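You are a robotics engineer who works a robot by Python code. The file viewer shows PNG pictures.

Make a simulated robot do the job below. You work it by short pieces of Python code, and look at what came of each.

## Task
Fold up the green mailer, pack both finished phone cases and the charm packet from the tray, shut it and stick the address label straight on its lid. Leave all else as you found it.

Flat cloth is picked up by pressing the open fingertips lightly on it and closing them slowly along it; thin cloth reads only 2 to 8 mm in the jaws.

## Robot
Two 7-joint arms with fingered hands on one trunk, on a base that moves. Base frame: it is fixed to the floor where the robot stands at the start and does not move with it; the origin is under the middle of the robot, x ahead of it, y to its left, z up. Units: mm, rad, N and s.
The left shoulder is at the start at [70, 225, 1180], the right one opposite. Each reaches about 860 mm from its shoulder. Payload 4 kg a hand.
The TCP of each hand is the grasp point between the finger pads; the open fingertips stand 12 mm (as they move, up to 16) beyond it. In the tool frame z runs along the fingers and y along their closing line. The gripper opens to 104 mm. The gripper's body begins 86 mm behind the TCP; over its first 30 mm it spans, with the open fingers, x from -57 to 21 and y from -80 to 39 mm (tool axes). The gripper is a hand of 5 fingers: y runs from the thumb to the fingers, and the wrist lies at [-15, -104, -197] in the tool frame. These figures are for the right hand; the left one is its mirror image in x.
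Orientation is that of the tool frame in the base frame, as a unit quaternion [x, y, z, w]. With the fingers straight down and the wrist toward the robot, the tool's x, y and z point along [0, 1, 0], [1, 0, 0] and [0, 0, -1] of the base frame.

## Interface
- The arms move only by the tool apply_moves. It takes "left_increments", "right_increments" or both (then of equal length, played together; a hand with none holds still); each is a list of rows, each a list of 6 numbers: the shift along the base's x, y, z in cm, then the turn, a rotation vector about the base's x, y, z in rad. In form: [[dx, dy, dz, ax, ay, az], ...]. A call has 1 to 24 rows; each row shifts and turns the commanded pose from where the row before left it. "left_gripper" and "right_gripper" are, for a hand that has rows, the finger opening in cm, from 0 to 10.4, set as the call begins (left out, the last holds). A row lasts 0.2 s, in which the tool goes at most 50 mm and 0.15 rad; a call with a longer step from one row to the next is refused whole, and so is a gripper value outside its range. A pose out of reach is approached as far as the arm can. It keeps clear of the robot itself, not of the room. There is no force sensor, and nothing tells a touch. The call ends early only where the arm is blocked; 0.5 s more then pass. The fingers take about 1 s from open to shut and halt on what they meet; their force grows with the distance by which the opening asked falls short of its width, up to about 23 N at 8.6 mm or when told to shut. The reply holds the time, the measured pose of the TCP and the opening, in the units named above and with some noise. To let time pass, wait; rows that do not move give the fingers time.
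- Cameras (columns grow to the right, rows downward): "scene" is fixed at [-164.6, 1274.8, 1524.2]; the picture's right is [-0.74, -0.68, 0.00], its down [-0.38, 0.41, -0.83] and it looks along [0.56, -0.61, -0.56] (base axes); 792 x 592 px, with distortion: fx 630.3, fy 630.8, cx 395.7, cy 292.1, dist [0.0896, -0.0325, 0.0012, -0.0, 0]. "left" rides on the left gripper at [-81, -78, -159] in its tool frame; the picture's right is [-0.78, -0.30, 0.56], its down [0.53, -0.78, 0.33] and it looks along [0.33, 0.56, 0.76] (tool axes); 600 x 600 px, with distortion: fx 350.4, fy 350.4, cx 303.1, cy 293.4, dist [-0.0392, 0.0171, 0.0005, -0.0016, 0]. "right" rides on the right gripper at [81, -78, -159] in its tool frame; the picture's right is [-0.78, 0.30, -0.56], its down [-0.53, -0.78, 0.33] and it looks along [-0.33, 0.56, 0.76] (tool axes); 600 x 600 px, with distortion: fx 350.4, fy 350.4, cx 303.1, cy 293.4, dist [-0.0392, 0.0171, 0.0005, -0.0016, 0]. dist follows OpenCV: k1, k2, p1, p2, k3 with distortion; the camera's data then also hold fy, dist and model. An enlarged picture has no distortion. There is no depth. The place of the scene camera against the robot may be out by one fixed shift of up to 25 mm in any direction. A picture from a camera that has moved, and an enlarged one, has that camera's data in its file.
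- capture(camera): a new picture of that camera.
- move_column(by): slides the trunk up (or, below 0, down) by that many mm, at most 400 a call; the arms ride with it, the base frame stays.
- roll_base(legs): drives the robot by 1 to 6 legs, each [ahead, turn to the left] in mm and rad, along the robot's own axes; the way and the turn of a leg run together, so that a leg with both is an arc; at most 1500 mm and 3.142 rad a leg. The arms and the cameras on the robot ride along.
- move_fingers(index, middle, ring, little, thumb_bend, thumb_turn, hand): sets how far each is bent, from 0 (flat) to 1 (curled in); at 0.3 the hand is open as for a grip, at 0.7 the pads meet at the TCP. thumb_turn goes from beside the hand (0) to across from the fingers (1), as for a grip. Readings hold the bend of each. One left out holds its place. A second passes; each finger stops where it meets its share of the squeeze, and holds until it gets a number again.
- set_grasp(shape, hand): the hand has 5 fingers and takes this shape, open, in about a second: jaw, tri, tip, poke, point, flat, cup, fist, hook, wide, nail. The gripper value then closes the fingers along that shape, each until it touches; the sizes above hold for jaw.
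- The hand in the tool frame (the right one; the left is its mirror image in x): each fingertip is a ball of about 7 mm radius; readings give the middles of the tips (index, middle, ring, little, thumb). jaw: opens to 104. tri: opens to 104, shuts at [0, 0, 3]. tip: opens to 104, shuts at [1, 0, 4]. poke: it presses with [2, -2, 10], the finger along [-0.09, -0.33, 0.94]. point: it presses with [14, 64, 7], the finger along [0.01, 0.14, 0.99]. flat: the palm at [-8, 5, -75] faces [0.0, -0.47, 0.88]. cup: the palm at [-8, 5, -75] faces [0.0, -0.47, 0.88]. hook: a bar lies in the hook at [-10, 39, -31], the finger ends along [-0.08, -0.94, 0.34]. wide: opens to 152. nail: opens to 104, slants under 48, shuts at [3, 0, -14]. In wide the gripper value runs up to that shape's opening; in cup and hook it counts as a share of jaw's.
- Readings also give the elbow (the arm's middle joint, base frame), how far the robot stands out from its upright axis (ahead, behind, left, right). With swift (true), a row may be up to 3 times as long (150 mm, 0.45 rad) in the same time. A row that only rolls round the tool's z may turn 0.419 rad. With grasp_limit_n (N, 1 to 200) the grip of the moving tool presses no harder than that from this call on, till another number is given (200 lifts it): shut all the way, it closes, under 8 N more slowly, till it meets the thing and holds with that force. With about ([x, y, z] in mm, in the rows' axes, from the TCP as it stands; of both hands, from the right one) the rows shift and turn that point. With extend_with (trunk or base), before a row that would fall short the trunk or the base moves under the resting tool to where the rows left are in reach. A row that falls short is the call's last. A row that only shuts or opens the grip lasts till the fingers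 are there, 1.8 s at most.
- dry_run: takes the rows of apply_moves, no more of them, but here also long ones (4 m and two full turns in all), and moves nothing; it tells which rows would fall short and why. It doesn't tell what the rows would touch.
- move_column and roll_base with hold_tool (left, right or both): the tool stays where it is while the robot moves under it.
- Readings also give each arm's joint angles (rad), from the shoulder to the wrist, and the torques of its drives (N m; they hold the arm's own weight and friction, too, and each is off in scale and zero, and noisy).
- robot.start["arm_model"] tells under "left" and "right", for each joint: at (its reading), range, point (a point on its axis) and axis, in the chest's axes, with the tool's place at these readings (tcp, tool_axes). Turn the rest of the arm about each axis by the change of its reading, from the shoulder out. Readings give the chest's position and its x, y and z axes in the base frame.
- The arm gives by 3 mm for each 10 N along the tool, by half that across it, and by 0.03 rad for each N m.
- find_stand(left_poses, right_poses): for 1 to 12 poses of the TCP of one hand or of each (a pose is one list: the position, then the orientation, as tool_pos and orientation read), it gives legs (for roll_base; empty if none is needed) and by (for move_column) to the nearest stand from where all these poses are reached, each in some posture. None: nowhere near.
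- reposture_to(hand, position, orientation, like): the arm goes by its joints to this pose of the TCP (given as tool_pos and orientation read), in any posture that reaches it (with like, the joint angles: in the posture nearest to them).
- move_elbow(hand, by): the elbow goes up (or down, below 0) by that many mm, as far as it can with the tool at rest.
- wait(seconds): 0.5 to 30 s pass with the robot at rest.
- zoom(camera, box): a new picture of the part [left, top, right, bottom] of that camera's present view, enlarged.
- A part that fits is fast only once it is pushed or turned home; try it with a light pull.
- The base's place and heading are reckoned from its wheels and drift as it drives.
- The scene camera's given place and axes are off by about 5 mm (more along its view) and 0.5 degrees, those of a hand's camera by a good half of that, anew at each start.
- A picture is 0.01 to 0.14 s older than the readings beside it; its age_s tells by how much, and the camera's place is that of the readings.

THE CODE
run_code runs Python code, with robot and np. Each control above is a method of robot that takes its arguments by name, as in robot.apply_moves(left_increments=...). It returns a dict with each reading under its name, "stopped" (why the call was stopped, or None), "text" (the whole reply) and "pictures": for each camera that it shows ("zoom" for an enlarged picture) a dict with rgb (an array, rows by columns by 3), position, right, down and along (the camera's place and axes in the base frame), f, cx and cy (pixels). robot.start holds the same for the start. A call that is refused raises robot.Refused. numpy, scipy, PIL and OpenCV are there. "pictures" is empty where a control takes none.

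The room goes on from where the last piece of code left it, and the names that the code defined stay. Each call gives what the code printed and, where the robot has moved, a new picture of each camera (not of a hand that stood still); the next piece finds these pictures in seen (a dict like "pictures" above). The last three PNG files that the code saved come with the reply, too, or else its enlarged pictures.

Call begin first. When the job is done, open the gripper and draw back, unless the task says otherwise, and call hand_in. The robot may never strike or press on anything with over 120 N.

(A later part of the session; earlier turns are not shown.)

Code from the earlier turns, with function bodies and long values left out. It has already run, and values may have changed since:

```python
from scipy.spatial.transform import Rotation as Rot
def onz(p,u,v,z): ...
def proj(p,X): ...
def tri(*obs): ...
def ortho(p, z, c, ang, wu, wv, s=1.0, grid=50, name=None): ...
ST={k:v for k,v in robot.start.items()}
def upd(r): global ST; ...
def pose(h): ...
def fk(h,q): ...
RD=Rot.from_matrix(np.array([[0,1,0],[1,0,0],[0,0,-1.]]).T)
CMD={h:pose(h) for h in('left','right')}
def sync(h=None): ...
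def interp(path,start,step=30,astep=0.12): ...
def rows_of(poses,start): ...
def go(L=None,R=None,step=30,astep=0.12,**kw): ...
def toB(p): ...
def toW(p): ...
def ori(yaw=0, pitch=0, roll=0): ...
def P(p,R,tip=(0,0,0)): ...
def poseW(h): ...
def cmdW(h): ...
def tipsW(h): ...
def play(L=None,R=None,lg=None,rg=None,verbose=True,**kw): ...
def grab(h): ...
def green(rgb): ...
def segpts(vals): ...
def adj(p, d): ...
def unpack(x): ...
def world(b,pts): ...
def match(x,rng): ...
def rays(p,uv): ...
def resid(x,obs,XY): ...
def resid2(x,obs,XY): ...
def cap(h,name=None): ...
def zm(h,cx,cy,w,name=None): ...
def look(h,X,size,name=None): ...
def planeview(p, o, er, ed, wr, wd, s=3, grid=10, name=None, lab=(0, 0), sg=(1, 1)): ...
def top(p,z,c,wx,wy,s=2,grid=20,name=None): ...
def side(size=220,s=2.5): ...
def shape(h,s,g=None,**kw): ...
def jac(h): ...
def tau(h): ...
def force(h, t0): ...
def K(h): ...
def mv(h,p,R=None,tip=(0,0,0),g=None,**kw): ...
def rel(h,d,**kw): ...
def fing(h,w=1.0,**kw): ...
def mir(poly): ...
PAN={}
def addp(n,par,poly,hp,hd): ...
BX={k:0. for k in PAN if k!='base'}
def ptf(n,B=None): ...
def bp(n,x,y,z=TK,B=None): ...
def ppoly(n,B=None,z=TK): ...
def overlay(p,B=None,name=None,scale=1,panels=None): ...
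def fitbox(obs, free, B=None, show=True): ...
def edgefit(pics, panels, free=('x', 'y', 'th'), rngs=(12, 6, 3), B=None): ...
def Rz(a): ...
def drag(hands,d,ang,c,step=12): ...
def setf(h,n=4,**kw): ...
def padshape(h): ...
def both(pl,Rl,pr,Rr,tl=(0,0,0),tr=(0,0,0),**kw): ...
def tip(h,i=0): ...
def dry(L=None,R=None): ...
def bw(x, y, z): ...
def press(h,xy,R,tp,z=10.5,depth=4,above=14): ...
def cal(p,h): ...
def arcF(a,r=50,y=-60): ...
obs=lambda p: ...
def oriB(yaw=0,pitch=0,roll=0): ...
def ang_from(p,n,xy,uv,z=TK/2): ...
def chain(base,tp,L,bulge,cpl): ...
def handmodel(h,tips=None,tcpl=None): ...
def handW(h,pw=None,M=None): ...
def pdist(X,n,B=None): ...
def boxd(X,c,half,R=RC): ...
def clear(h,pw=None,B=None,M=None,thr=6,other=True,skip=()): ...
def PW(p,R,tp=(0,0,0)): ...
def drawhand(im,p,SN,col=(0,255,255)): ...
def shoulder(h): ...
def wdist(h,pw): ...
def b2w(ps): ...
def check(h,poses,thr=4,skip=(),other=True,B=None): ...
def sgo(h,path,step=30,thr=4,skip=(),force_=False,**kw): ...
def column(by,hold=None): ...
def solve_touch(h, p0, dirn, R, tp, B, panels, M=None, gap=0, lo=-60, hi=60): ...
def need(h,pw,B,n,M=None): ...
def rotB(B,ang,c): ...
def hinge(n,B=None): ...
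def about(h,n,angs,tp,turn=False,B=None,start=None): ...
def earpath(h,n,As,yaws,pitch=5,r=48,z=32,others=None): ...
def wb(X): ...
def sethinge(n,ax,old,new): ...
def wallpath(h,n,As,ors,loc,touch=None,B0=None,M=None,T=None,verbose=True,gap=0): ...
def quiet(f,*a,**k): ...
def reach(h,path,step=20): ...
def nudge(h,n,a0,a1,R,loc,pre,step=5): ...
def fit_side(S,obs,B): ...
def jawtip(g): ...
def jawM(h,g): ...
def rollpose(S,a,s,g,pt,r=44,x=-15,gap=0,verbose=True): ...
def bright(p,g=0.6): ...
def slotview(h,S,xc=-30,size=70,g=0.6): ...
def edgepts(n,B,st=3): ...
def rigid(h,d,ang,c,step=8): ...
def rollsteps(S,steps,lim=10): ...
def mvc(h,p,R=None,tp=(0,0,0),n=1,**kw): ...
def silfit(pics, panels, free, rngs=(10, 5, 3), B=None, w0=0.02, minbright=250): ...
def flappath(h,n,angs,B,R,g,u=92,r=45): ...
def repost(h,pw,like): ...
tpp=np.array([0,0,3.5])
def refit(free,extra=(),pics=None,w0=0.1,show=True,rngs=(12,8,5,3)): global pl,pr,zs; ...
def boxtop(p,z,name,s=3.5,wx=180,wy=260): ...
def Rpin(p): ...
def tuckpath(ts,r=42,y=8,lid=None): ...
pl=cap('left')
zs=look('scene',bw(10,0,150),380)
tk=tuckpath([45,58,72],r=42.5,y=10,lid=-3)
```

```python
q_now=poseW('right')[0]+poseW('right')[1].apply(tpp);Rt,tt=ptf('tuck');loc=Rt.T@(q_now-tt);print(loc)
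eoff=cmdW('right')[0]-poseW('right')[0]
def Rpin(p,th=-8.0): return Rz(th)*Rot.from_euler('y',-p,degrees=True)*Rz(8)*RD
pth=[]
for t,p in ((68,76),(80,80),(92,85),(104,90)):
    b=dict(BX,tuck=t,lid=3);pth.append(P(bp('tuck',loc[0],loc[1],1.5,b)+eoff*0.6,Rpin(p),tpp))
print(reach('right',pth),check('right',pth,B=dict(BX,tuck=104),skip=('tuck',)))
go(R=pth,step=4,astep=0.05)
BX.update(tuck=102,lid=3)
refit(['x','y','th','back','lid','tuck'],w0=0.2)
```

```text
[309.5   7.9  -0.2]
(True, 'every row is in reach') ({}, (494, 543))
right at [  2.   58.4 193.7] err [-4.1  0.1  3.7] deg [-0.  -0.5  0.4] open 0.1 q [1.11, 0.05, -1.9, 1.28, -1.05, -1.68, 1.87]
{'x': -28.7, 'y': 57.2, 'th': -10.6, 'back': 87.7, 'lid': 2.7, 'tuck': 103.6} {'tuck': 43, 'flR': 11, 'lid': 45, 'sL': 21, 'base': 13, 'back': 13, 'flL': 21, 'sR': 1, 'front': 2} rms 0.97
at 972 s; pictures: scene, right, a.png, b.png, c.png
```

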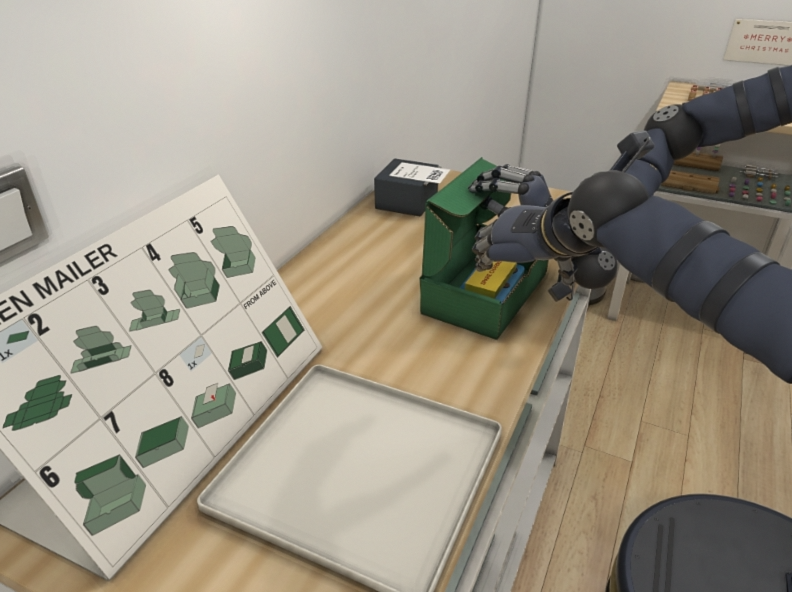

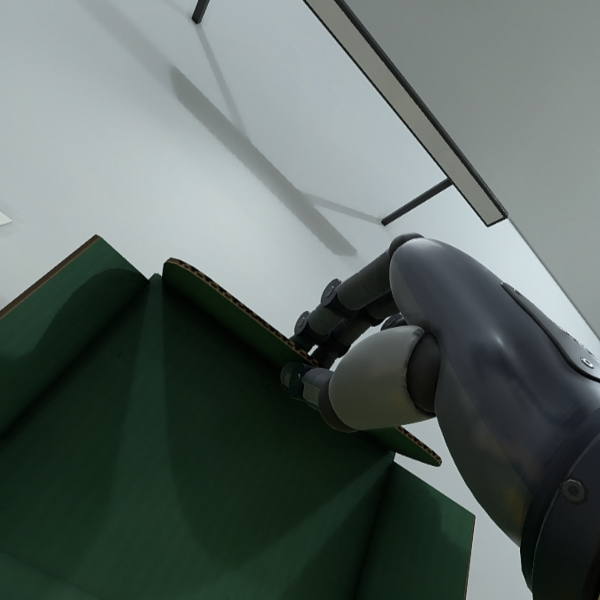

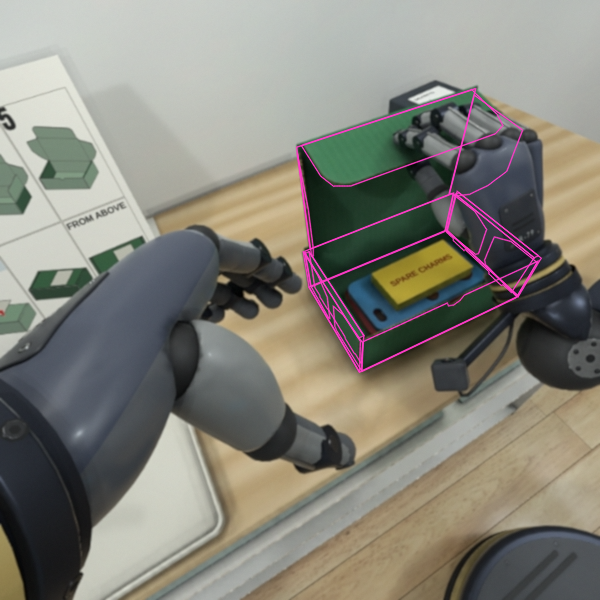

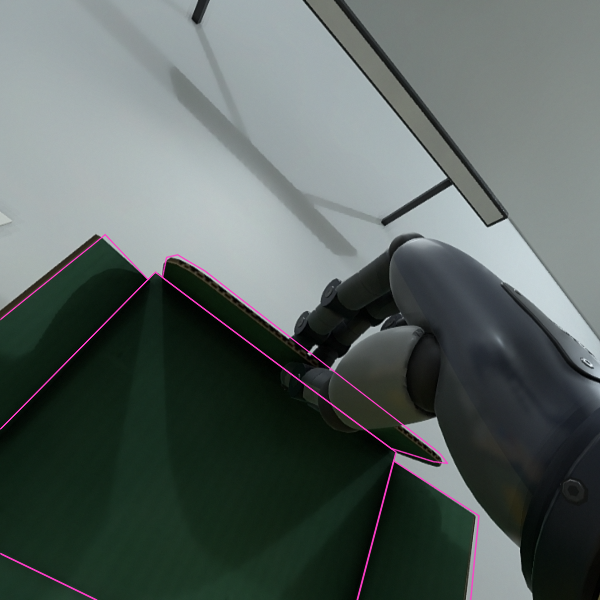

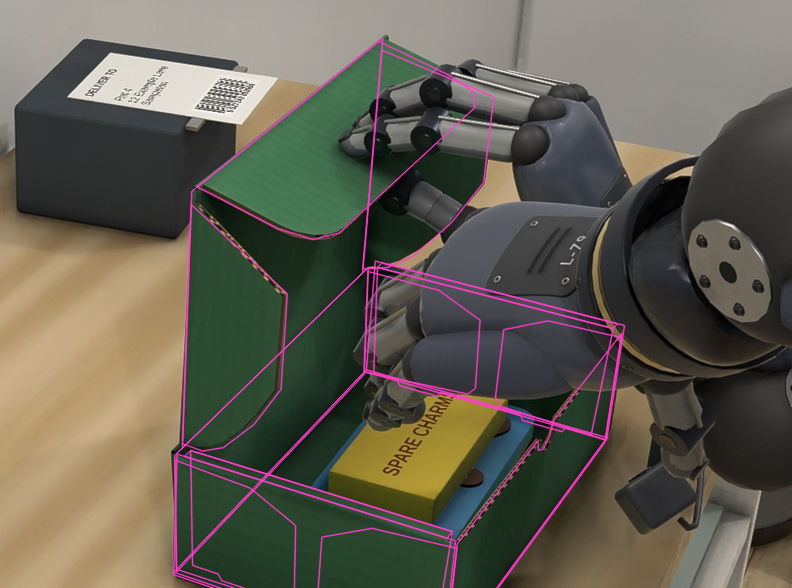

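```python
pth=[]
for t,p in ((92,85),(80,79),(68,72)):
    b=dict(BX,tuck=t,lid=1);pth.append(P(bp('tuck',loc[0],loc[1],1.5,b)+eoff*0.6,Rpin(p),tpp))
go(R=pth,step=5,astep=0.05)
play(R=[CMD['right']]*5,rg=40,verbose=False)
p_,R_=cmdW('right')
go(R=[P(p_-R_.apply([0,0,1])*60,R_)],step=10)
BX.update(tuck=66,lid=1)
sgo('right',[P([-110,-40,250],ori(0,45)),P([-130,-150,220],ori(15,15,25))])
refit(['x','y','th','back','lid','tuck','flL','flR'],w0=0.2)
```

```text
right at [  9.8  57.4 216.2] err [-1.6  0.2  0.2] deg [-0.2  0.2  0.3] open 0.1 q [1.17, 0.14, -1.73, 1.56, -0.74, -1.55, 1.65]
right at [-46.6  64.3 234.3] err [-1.4 -0.8 -0.2] deg [-0.2  0.2  0.3] open 39.7 q [1.17, 0.15, -1.74, 1.76, -0.74, -1.7, 1.53]
right at [-130.9 -149.7  219.8] err [-0.9  0.3 -0.2] deg [ 0.3 -0.2  0.1] open 39.7 q [1.21, 1.21, -1.24, 2.2, 1.05, -0.72, 1.04]
{'x': -28.1, 'y': 55.6, 'th': -11.0, 'back': 87.5, 'lid': -1.1, 'tuck': 66.3, 'flL': 65.7, 'flR': 68.8} {'flR': 22, 'lid': 60, 'sL': 41, 'sR': 27, 'front': 16, 'base': 8, 'back': 16, 'flL': 22, 'tuck': 22} rms 0.77
at 982 s; pictures: scene, right, a.png, b.png, c.png
```

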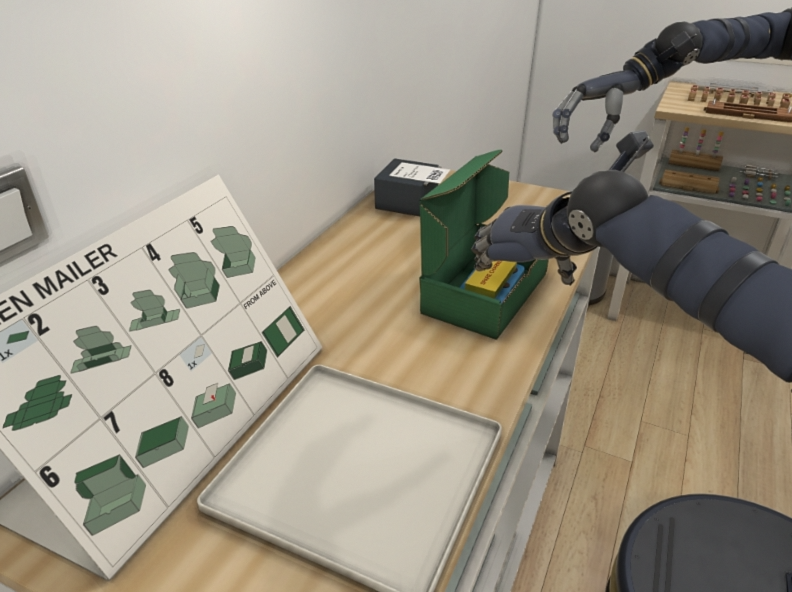

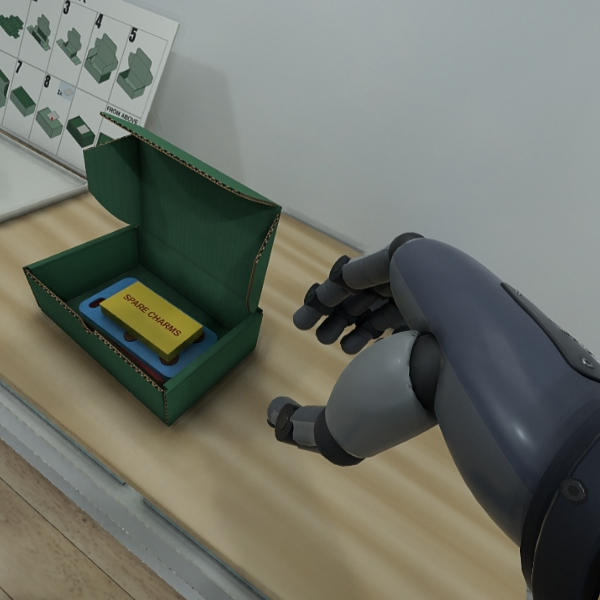

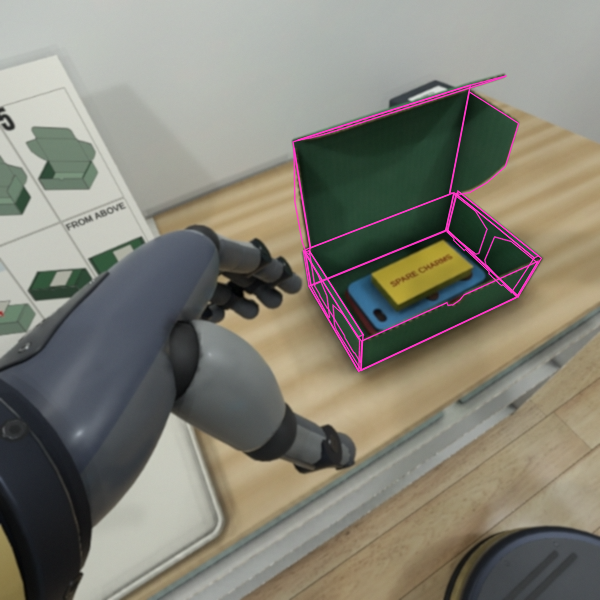

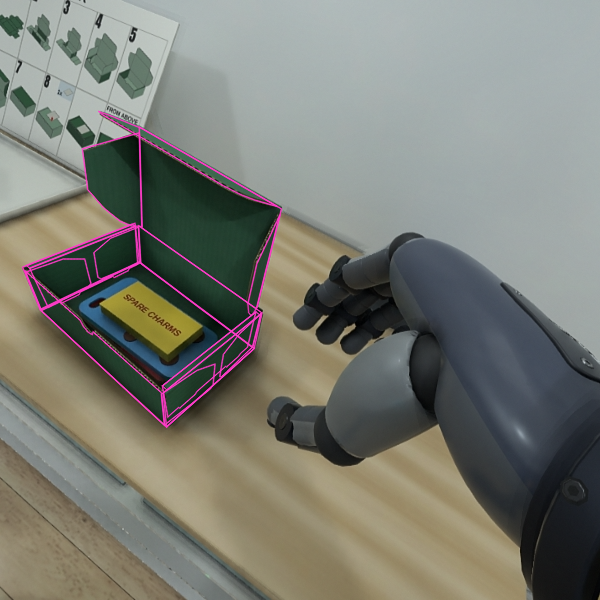

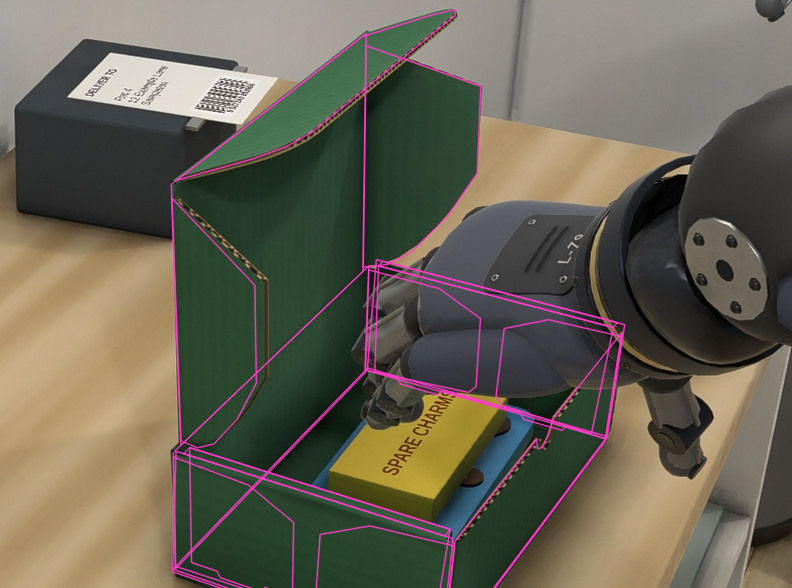

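```python
BX.update(flL=74,flR=69)
RfL=oriB(0,0,-60);RfR=oriB(0,0,60)
def sq(lid,fl,u=98,r=42):
    b=dict(BX,lid=lid)
    pL,tL,ML=flappath('left','flL',[fl],b,RfL,70,u=u,r=r);pR,tR,MR=flappath('right','flR',[fl],b,RfR,70,u=u,r=r)
    return P(pL[0][1],RfL,tL),P(pR[0][1],RfR,tR),(pL[0][1],tL,pL[0][2]),(pR[0][1],tR,pR[0][2])
for lid in (0,25,45,52):
    a,b,l,r=sq(lid,99);B=dict(BX,lid=lid,flL=99,flR=99)
    print(lid,np.round(wb(l[0])),l[2],clear('left',b2w(a),B=B,M=jawM('left',70),skip=('flL',),other=False,thr=8),round(wdist('left',b2w(a))),np.round(wb(r[0])),clear('right',b2w(b),B=B,M=jawM('right',70),skip=('flR',),other=False,thr=8),round(wdist('right',b2w(b))))
a,b,l,r=sq(BX['lid'],66)
ey=Rz(BX['th']).apply([0,1,0])
play(L=[CMD['left']]*3,R=[CMD['right']]*3,lg=70,rg=70,verbose=False)
sgo('left',[P(l[0]+ey*50+[-10,0,15],RfL,l[1]),P(l[0]+ey*10,RfL,l[1])],step=20)
sgo('right',[P(r[0]-ey*50+[-10,0,15],RfR,r[1]),P(r[0]-ey*10,RfR,r[1])],step=20)
S=[sq(BX['lid'],f) for f in (70,80,90,99)]
S2=[sq(l_,99) for l_ in (10,20,30,40,48)]
print(reach('left',[s[0] for s in S+S2]),reach('right',[s[1] for s in S+S2]))
go(L=[s[0] for s in S],R=[s[1] for s in S],step=5)
BX.update(flL=99,flR=99)
refit(['x','y','th','back','lid','tuck'],w0=0.2)
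```

```text
0 [ 34. 104. 168.] ('flL', 'idx3') {} 491 [  34. -104.  168.] {} 400
25 [ -4. 104. 143.] ('flL', 'idx3') {} 466 [  -4. -104.  143.] {} 375
45 [-25. 104. 112.] ('flL', 'idx3') {} 460 [ -25. -104.  112.] {} 371
52 [-29. 104. 100.] ('flL', 'idx3') {'efL': ('rng3', 7.9), 'sL': ('rng3', 2.8), 'pL': ('mid3', 4.0), 'iL': ('mid3', 6.2)} 462 [ -29. -104.  100.] {'efR': ('rng3', 6.3), 'sR': ('rng3', 2.8), 'pR': ('mid3', 4.0), 'iR': ('mid3', 6.2)} 374
left at [  2.1 197.7 163.8] err [ 0.6  2.1 -1.2] deg [ 0.1  0.2 -0.1] open 70.3 q [0.71, 0.8, -0.59, 1.4, 1.85, -0.91, 0.25]
right at [-53.5 -85.4 165.7] err [-0.5 -0.1  0.7] deg [-0.2 -0.6  0.1] open 69.6 q [0.92, 0.93, -1.16, 1.9, 0.79, -0.43, 1.64]
(True, 'every row is in reach') (True, 'every row is in reach')
left at [-11.5 167.5 163.8] err [ 1.1  2.9 -1.7] deg [ 0.   0.2 -0. ] open 70.1 q [0.71, 0.81, -0.64, 1.5, 1.8, -0.82, 0.35]
right at [-55.  -51.9 164.4] err [-0.4 -0.6 -1.1] deg [ 0.3 -0.4  0.1] open 67.4 q [0.87, 0.84, -1.11, 1.91, 0.68, -0.52, 1.72]
{'x': -31.2, 'y': 56.4, 'th': -11.1, 'back': 87.1, 'lid': -0.4, 'tuck': 66.2} {'flL': 16, 'flR': 13, 'lid': 59, 'sL': 20, 'sR': 30, 'tuck': 28, 'back': 8, 'front': 3} rms 0.9
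at 991 s; pictures: scene, right, left, a.png, b.png, c.png
```

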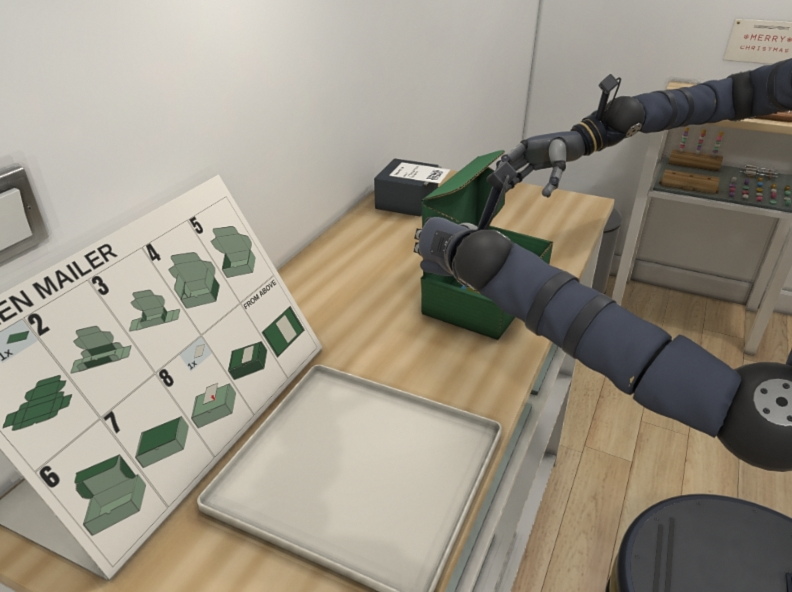

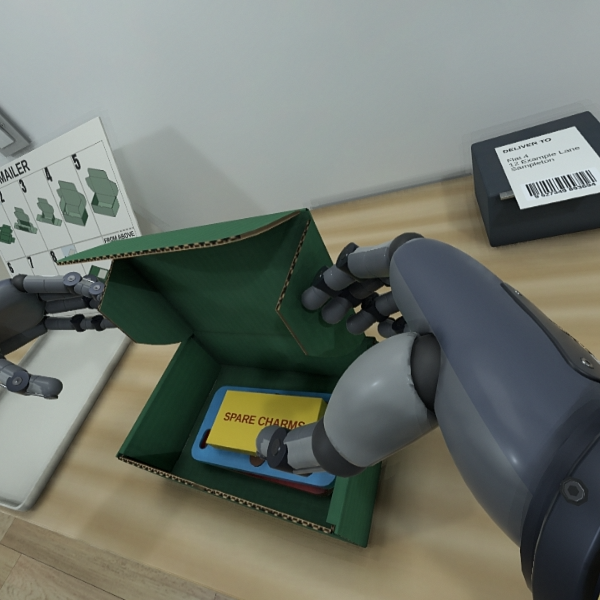

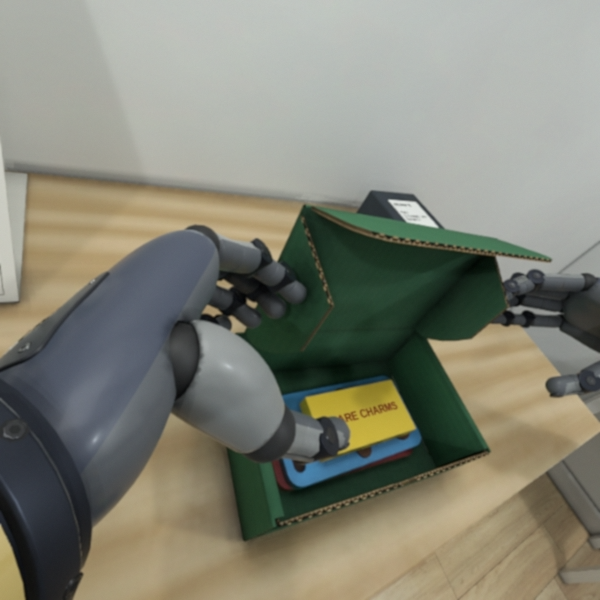

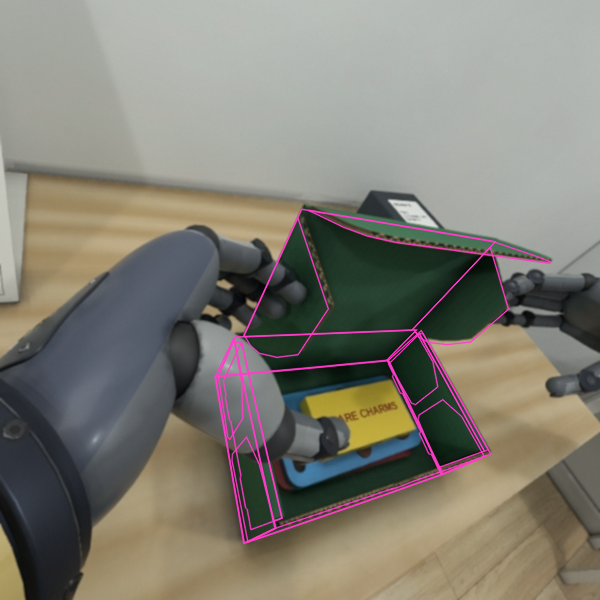

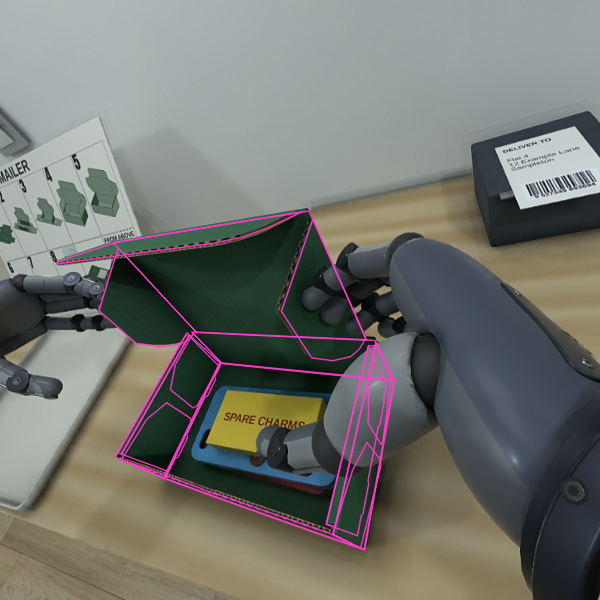

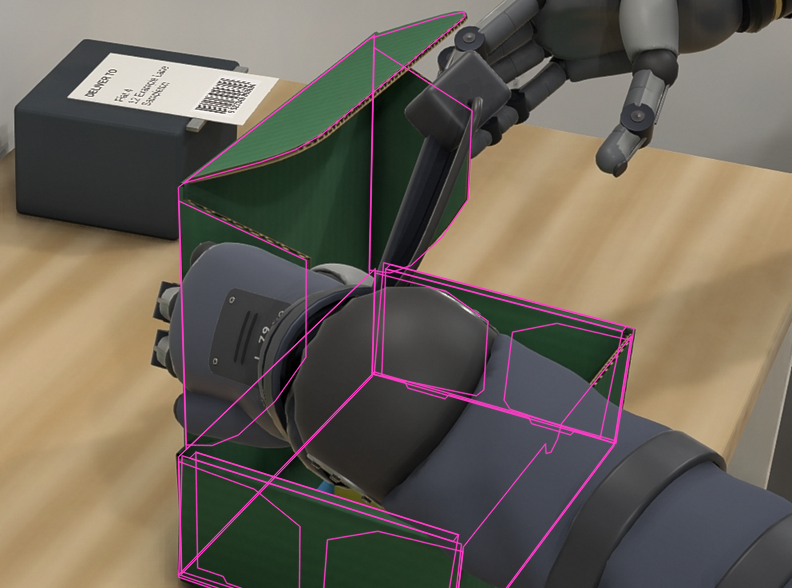

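```python
go(L=[s[0] for s in S2[:3]],R=[s[1] for s in S2[:3]],step=5)
BX.update(lid=30,back=89)
refit(['x','y','th','back','lid','tuck'],w0=0.2,rngs=(15,10,5,3))
```

```text
left at [-57.8 175.8 130.6] err [ 0.7  2.2 -1.5] deg [ 0.1  0.2 -0.1] open 70.6 q [0.52, 0.9, -0.59, 1.65, 1.83, -0.74, 0.31]
right at [-101.5  -43.   131.4] err [-1.1 -0.5 -0.7] deg [ 0.3 -0.4  0.1] open 68.7 q [0.67, 0.85, -1.04, 2.03, 0.47, -0.54, 1.8]
{'x': -29.6, 'y': 58.0, 'th': -11.1, 'back': 98.8, 'lid': 19.8, 'tuck': 66.2} {'lid': 8, 'sL': 17, 'sR': 37, 'front': 12, 'base': 4, 'back': 3} rms 1.01
at 994 s; pictures: scene, right, left, a.png, b.png, c.png
```

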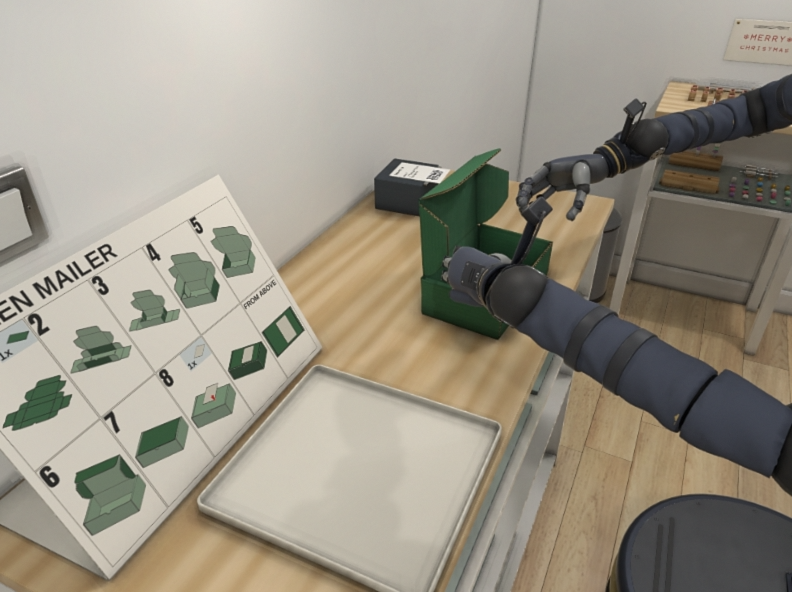

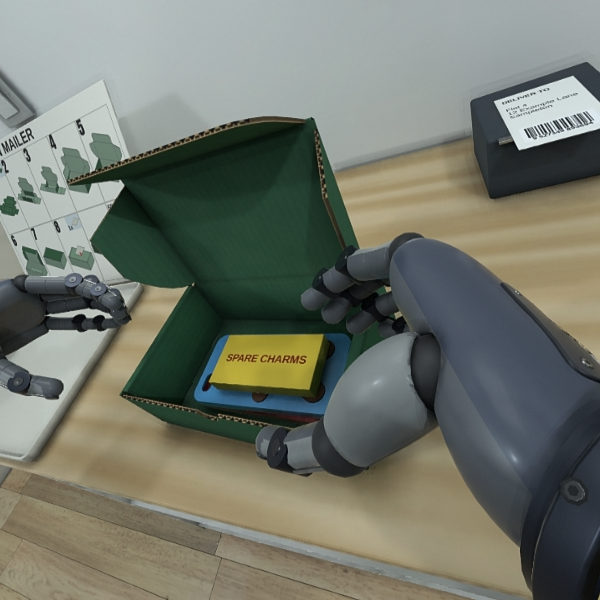

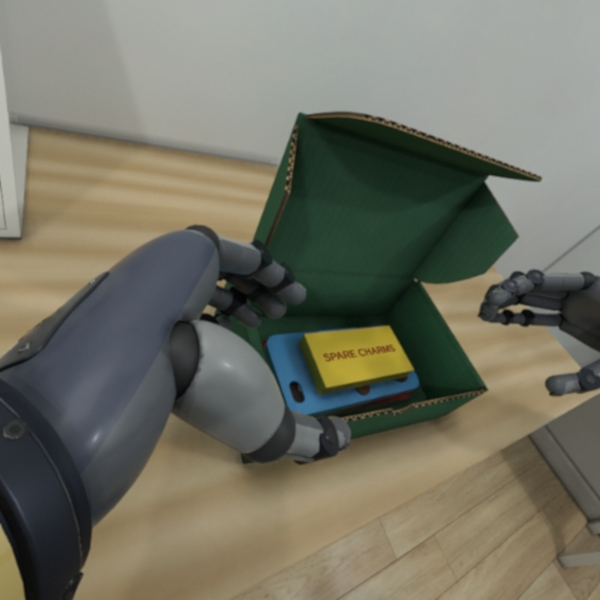

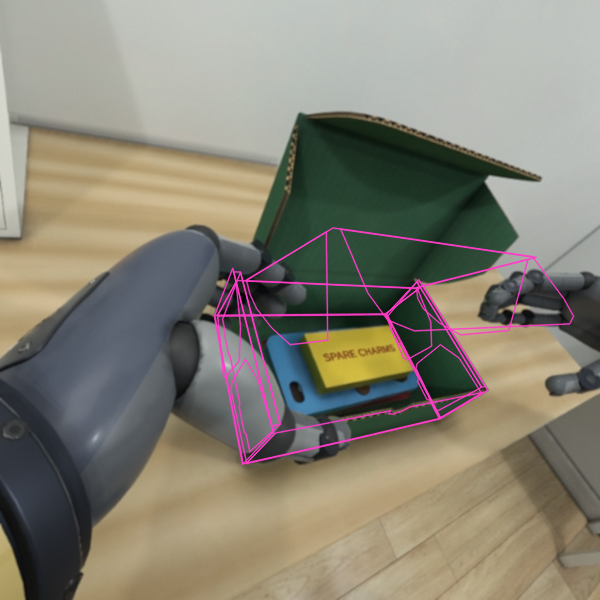

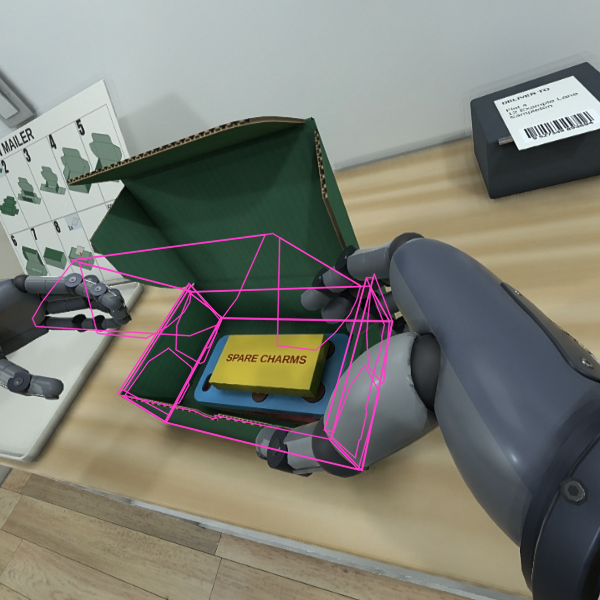

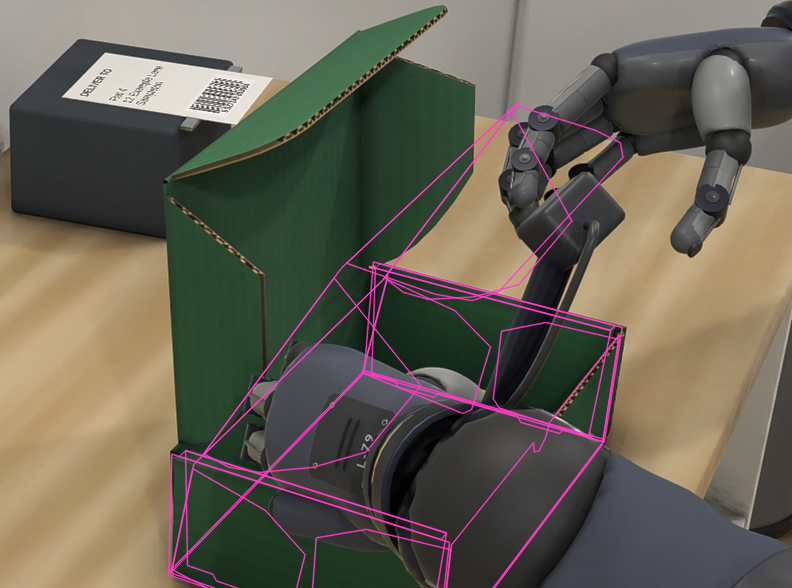

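```python
ey=Rz(BX['th']).apply([0,1,0])
go(L=[P(cmdW('left')[0]+ey*70+[0,0,30],cmdW('left')[1])],R=[P(cmdW('right')[0]-ey*70+[0,0,30],cmdW('right')[1])],step=15,verbose=False)
BX.update(x=-29,y=56.5,back=87.3,lid=-1,flL=74,flR=69,tuck=66)
refit(['x','y','th','back','lid','tuck'],w0=0.2)
def straddle(h,B,g=38,fl=100,u=102,yaw=18,roll=72,gapf=0.0,out=0.0):
    s=1 if h=='left' else -1;n='flL' if s>0 else 'flR';b=dict(B,**{n:fl})
    phi=b['lid']+b['back']-90
    R=Rz(b['th'])*Rot.from_euler('y',-phi,degrees=True)*ori(-s*yaw,0,-s*roll)
    f=g/2+7;th_=np.array([0,-f-1,3.0]);ix=np.array([-6*s,f,3.7])
    Rl,tl=ptf('lid',b);Rn,tn=ptf(n,b)
    # unknown TCP p: thumb centre 7 off the flap's outer face, index centre 7+gap off the lid's back, thumb at height u
    A=np.array([Rn[:,2],Rl[:,2],Rl[:,0]]);rhs=np.array([Rn[:,2]@(tn-R.apply(th_))-7,Rl[:,2]@(tl-R.apply(ix))-7-gapf,Rl[:,0]@(tl-R.apply(th_))+136.5+u])
    p=np.linalg.solve(A,rhs)+Rl[:,1]*s*out
    return p,R,dict(r=round(abs((Rn.T@(p+R.apply(th_)-tn))[1])-102,1),yidx=round(abs((Rl.T@(p+R.apply(ix)-tl))[1]),1))
for lid in (-1,25,45,55):
  for h in ('left','right'):
    B=dict(BX,lid=lid,back=87.5 if lid<0 else 89.5);p,R,info=straddle(h,B)
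    print(lid,h,np.round(wb(p)),info,clear(h,(p,R),B=dict(B,flL=100,flR=100),M=jawM(h,38),other=False,thr=6),round(wdist(h,(p,R))))
```

```text
{'x': -30.1, 'y': 56.0, 'th': -10.9, 'back': 88.3, 'lid': -3.7, 'tuck': 65.7} {'flL': 29, 'flR': 32, 'lid': 54, 'sL': 24, 'sR': 35, 'front': 14, 'base': 3, 'back': 9, 'tuck': 22} rms 0.77
-1 left [ 65.  98. 172.] {'r': np.float64(40.3), 'yidx': np.float64(84.6)} {'lid': ('idx3', -0.3), 'flL': ('th3', -0.2)} 631
-1 right [ 65. -98. 172.] {'r': np.float64(40.3), 'yidx': np.float64(84.6)} {'lid': ('idx3', -0.3), 'flR': ('th3', -0.2)} 538
25 left [ 15.  98. 156.] {'r': np.float64(40.3), 'yidx': np.float64(84.6)} {'lid': ('idx3', -0.3), 'flL': ('th3', -0.2)} 582
25 right [ 15. -98. 156.] {'r': np.float64(40.3), 'yidx': np.float64(84.6)} {'lid': ('idx3', -0.3), 'flR': ('th3', -0.2)} 488
45 left [-12.  98. 132.] {'r': np.float64(40.3), 'yidx': np.float64(84.6)} {'lid': ('idx3', -0.3), 'flL': ('th3', -0.2)} 572
45 right [-12. -98. 132.] {'r': np.float64(40.3), 'yidx': np.float64(84.6)} {'lid': ('idx3', -0.3), 'flR': ('th3', -0.2)} 480
55 left [-22.  98. 116.] {'r': np.float64(40.3), 'yidx': np.float64(84.6)} {'lid': ('idx3', -0.3), 'flL': ('th3', -0.2)} 576
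55 right [-22. -98. 116.] {'r': np.float64(40.3), 'yidx': np.float64(84.6)} {'lid': ('idx3', -0.3), 'flR': ('th3', -0.2)} 486
at 997 s; pictures: scene, right, left, a.png, b.png, c.png
```

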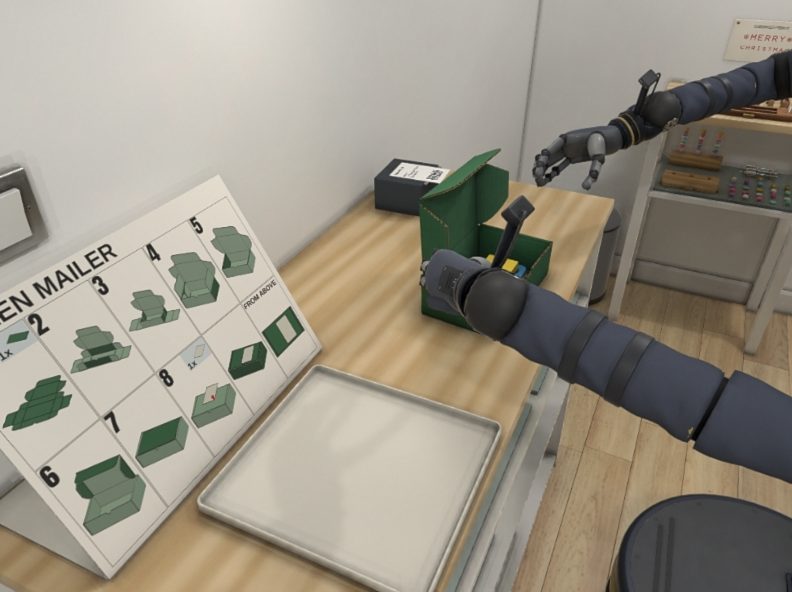

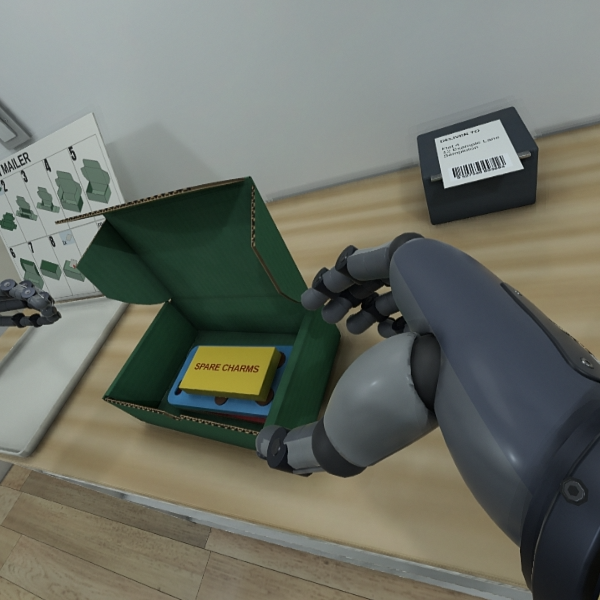

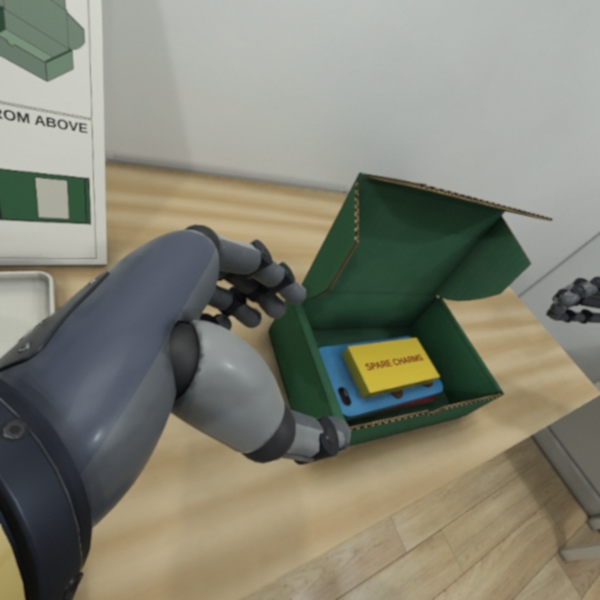

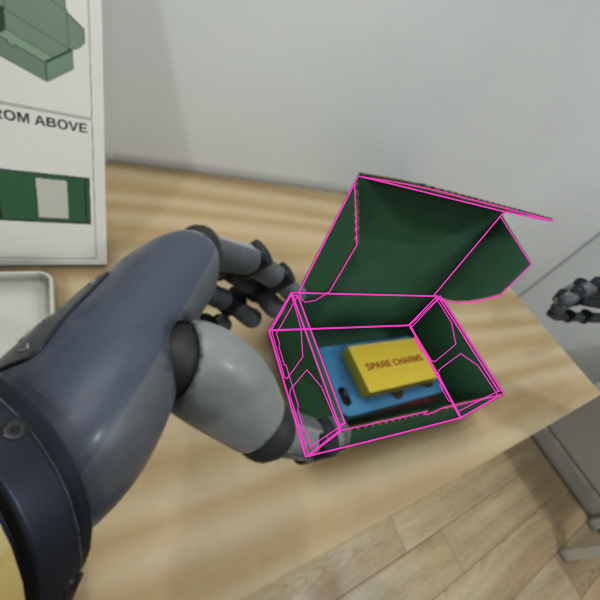

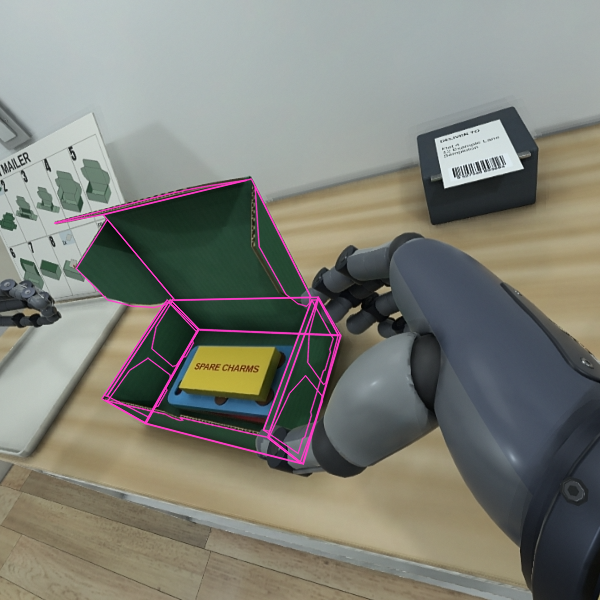

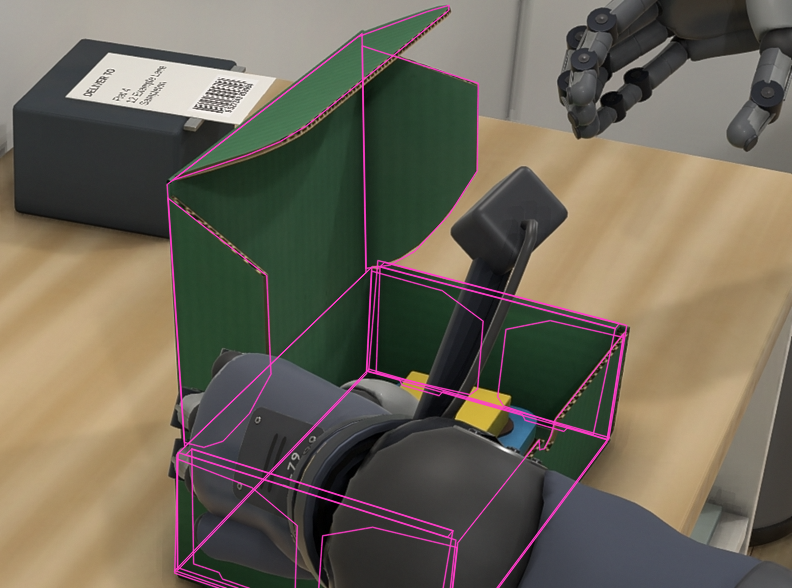

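```python
upd(robot.roll_base(legs=[[50,0]],hold_tool='both'));upd(robot.wait(seconds=0.5));sync()
print('chest',toW(ST['chest position']),poseW('left')[0],poseW('right')[0])
BX.update(back=87.8,lid=-3)
refit(['x','y','th','back','lid'],w0=0.2,show=False)
play(L=[CMD['left']]*3,R=[CMD['right']]*3,lg=38,rg=38,verbose=False)
def ST2(B,**kw):
    kw.setdefault('yaw',14)
    return [P(*straddle(h,B,**kw)[:2]) for h in ('left','right')]
print(straddle('left',BX,yaw=14)[2])
A0=ST2(BX,gapf=4,out=70);A1=ST2(BX,gapf=4,out=32)
sgo('left',[A0[0],A1[0]],step=20);sgo('right',[A0[1],A1[1]],step=20)
A2=ST2(BX,gapf=3,out=0)
SS=[ST2(dict(BX,lid=l_,back=min(89.5,BX['back']+max(0,l_)*0.2)),u=102-min(2,max(0,l_)*0.2)) for l_ in (BX['lid'],5,12,20,28,36,44,52)]
print(reach('left',[A2[0]]+[s[0] for s in SS]),reach('right',[A2[1]]+[s[1] for s in SS]))
pl=cap('left');pr=cap('right');overlay(pl,name='a.png');overlay(pr,name='b.png')
```

```text
chest [-578.1   30.9  382.8] [-45.  244.5 161.8] [-114.8 -110.9  162.4]
{'x': -30.1, 'y': 55.8, 'th': -11.0, 'back': 88.2, 'lid': -3.6} {'flL': 29, 'flR': 33, 'lid': 55, 'sL': 24, 'sR': 35, 'front': 13, 'base': 2, 'back': 8, 'tuck': 23} rms 0.78
{'r': np.float64(41.5), 'yidx': np.float64(87.9)}
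left at [ 62.9 172.6 171.6] err [-1.2  0.4 -0.4] deg [ 0.1 -0.1 -0. ] open 37.3 q [0.89, 0.58, -0.58, 0.95, 2.04, -1.28, 0.06]
right at [ 13.8 -86.5 171.5] err [-0.1  0.8 -0.5] deg [-0.  -0.1 -0.1] open 36.1 q [0.95, 0.85, -1.17, 1.57, 2.21, -0.42, 0.36]
(True, 'every row is in reach') (True, 'every row is in reach')
at 1005 s; pictures: scene, right, left, a.png, b.png
```

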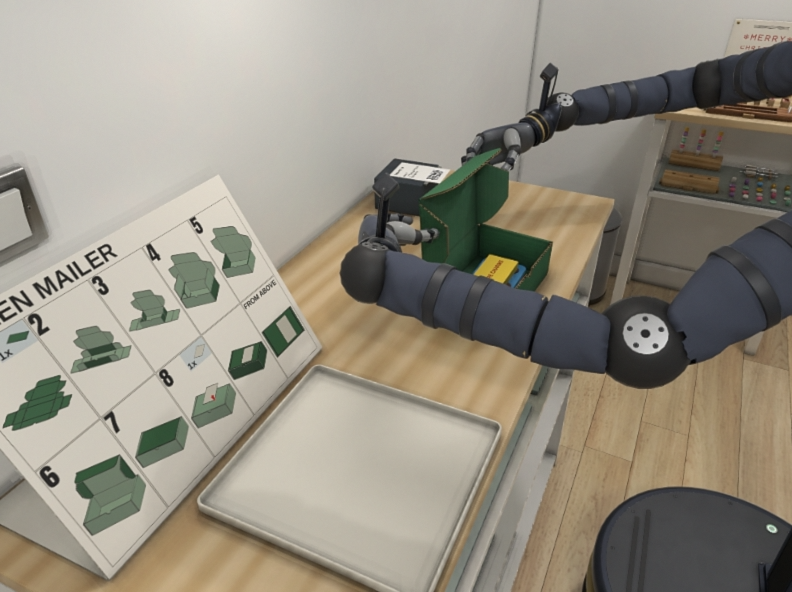

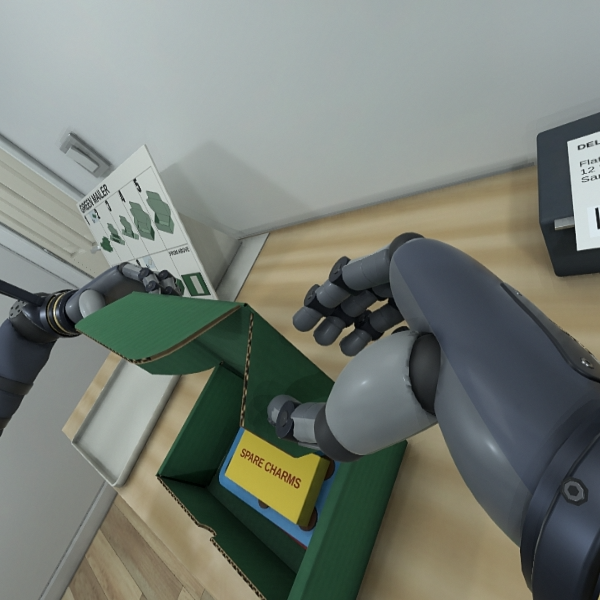

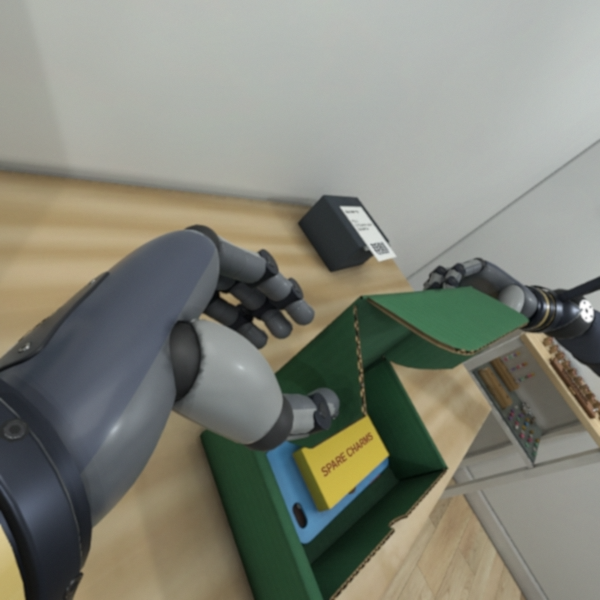

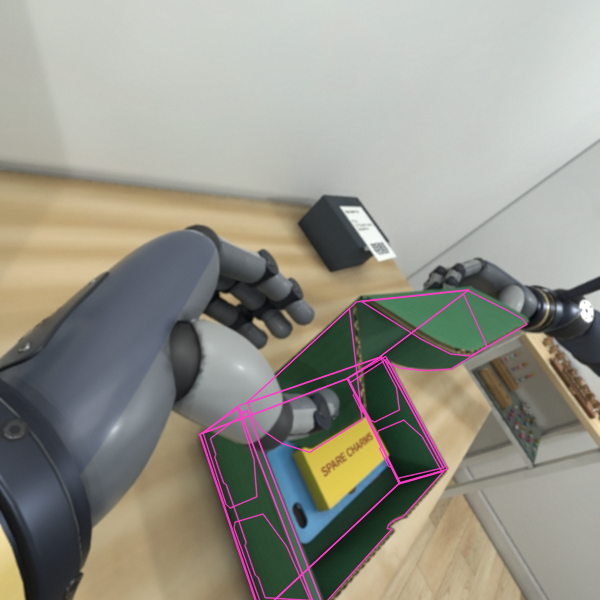

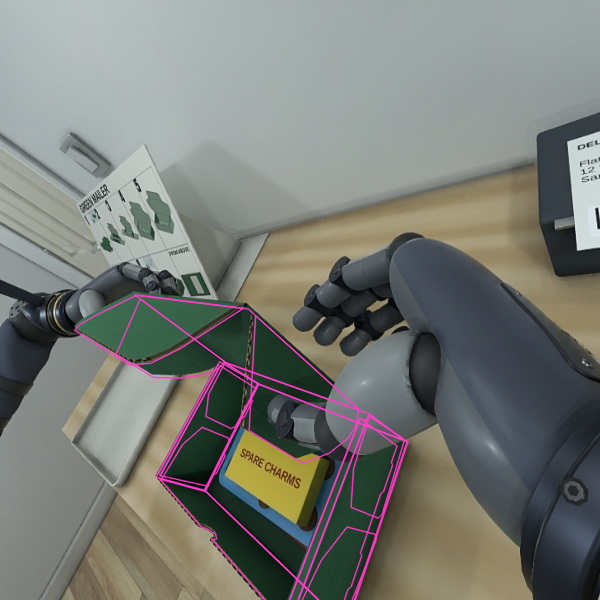

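```python
go(L=[A2[0]],R=[A2[1]],step=5)
go(L=[s[0] for s in SS[:3]],R=[s[1] for s in SS[:3]],step=4,astep=0.04)
BX.update(lid=11,back=89,flL=100,flR=100)
refit(['x','y','th','back','lid'],w0=0.3)
```

```text
left at [ 56.2 141.6 172.6] err [-0.8  0.8  0.5] deg [ 0.1 -0.1 -0.2] open 39.3 q [0.87, 0.57, -0.61, 1.04, 2.04, -1.2, 0.11]
right at [ 19.5 -55.8 171.5] err [ 0.4 -0.3 -0.6] deg [-0.  -0.1 -0.1] open 36.1 q [1.0, 0.79, -1.24, 1.57, 2.14, -0.36, 0.45]
left at [ 24.8 146.7 164.4] err [ 1.3 -0.   0.1] deg [-0.2  0.1 -0.1] open 38.8 q [0.66, 0.62, -0.47, 1.25, 2.09, -1.1, -0.15]
right at [-13.8 -48.  164. ] err [ 0.5  0.5 -0.3] deg [0.1 0.4 0.1] open 39.2 q [0.8, 0.82, -1.09, 1.72, 2.06, -0.22, 0.18]
{'x': -41.4, 'y': 57.3, 'th': -10.9, 'back': 89.2, 'lid': 5.7} {'tuck': 45, 'flL': 11, 'flR': 21, 'lid': 40, 'sL': 20, 'sR': 35, 'front': 27, 'back': 10, 'base': 5} rms 1.04
at 1009 s; pictures: scene, right, left, a.png, b.png, c.png
```

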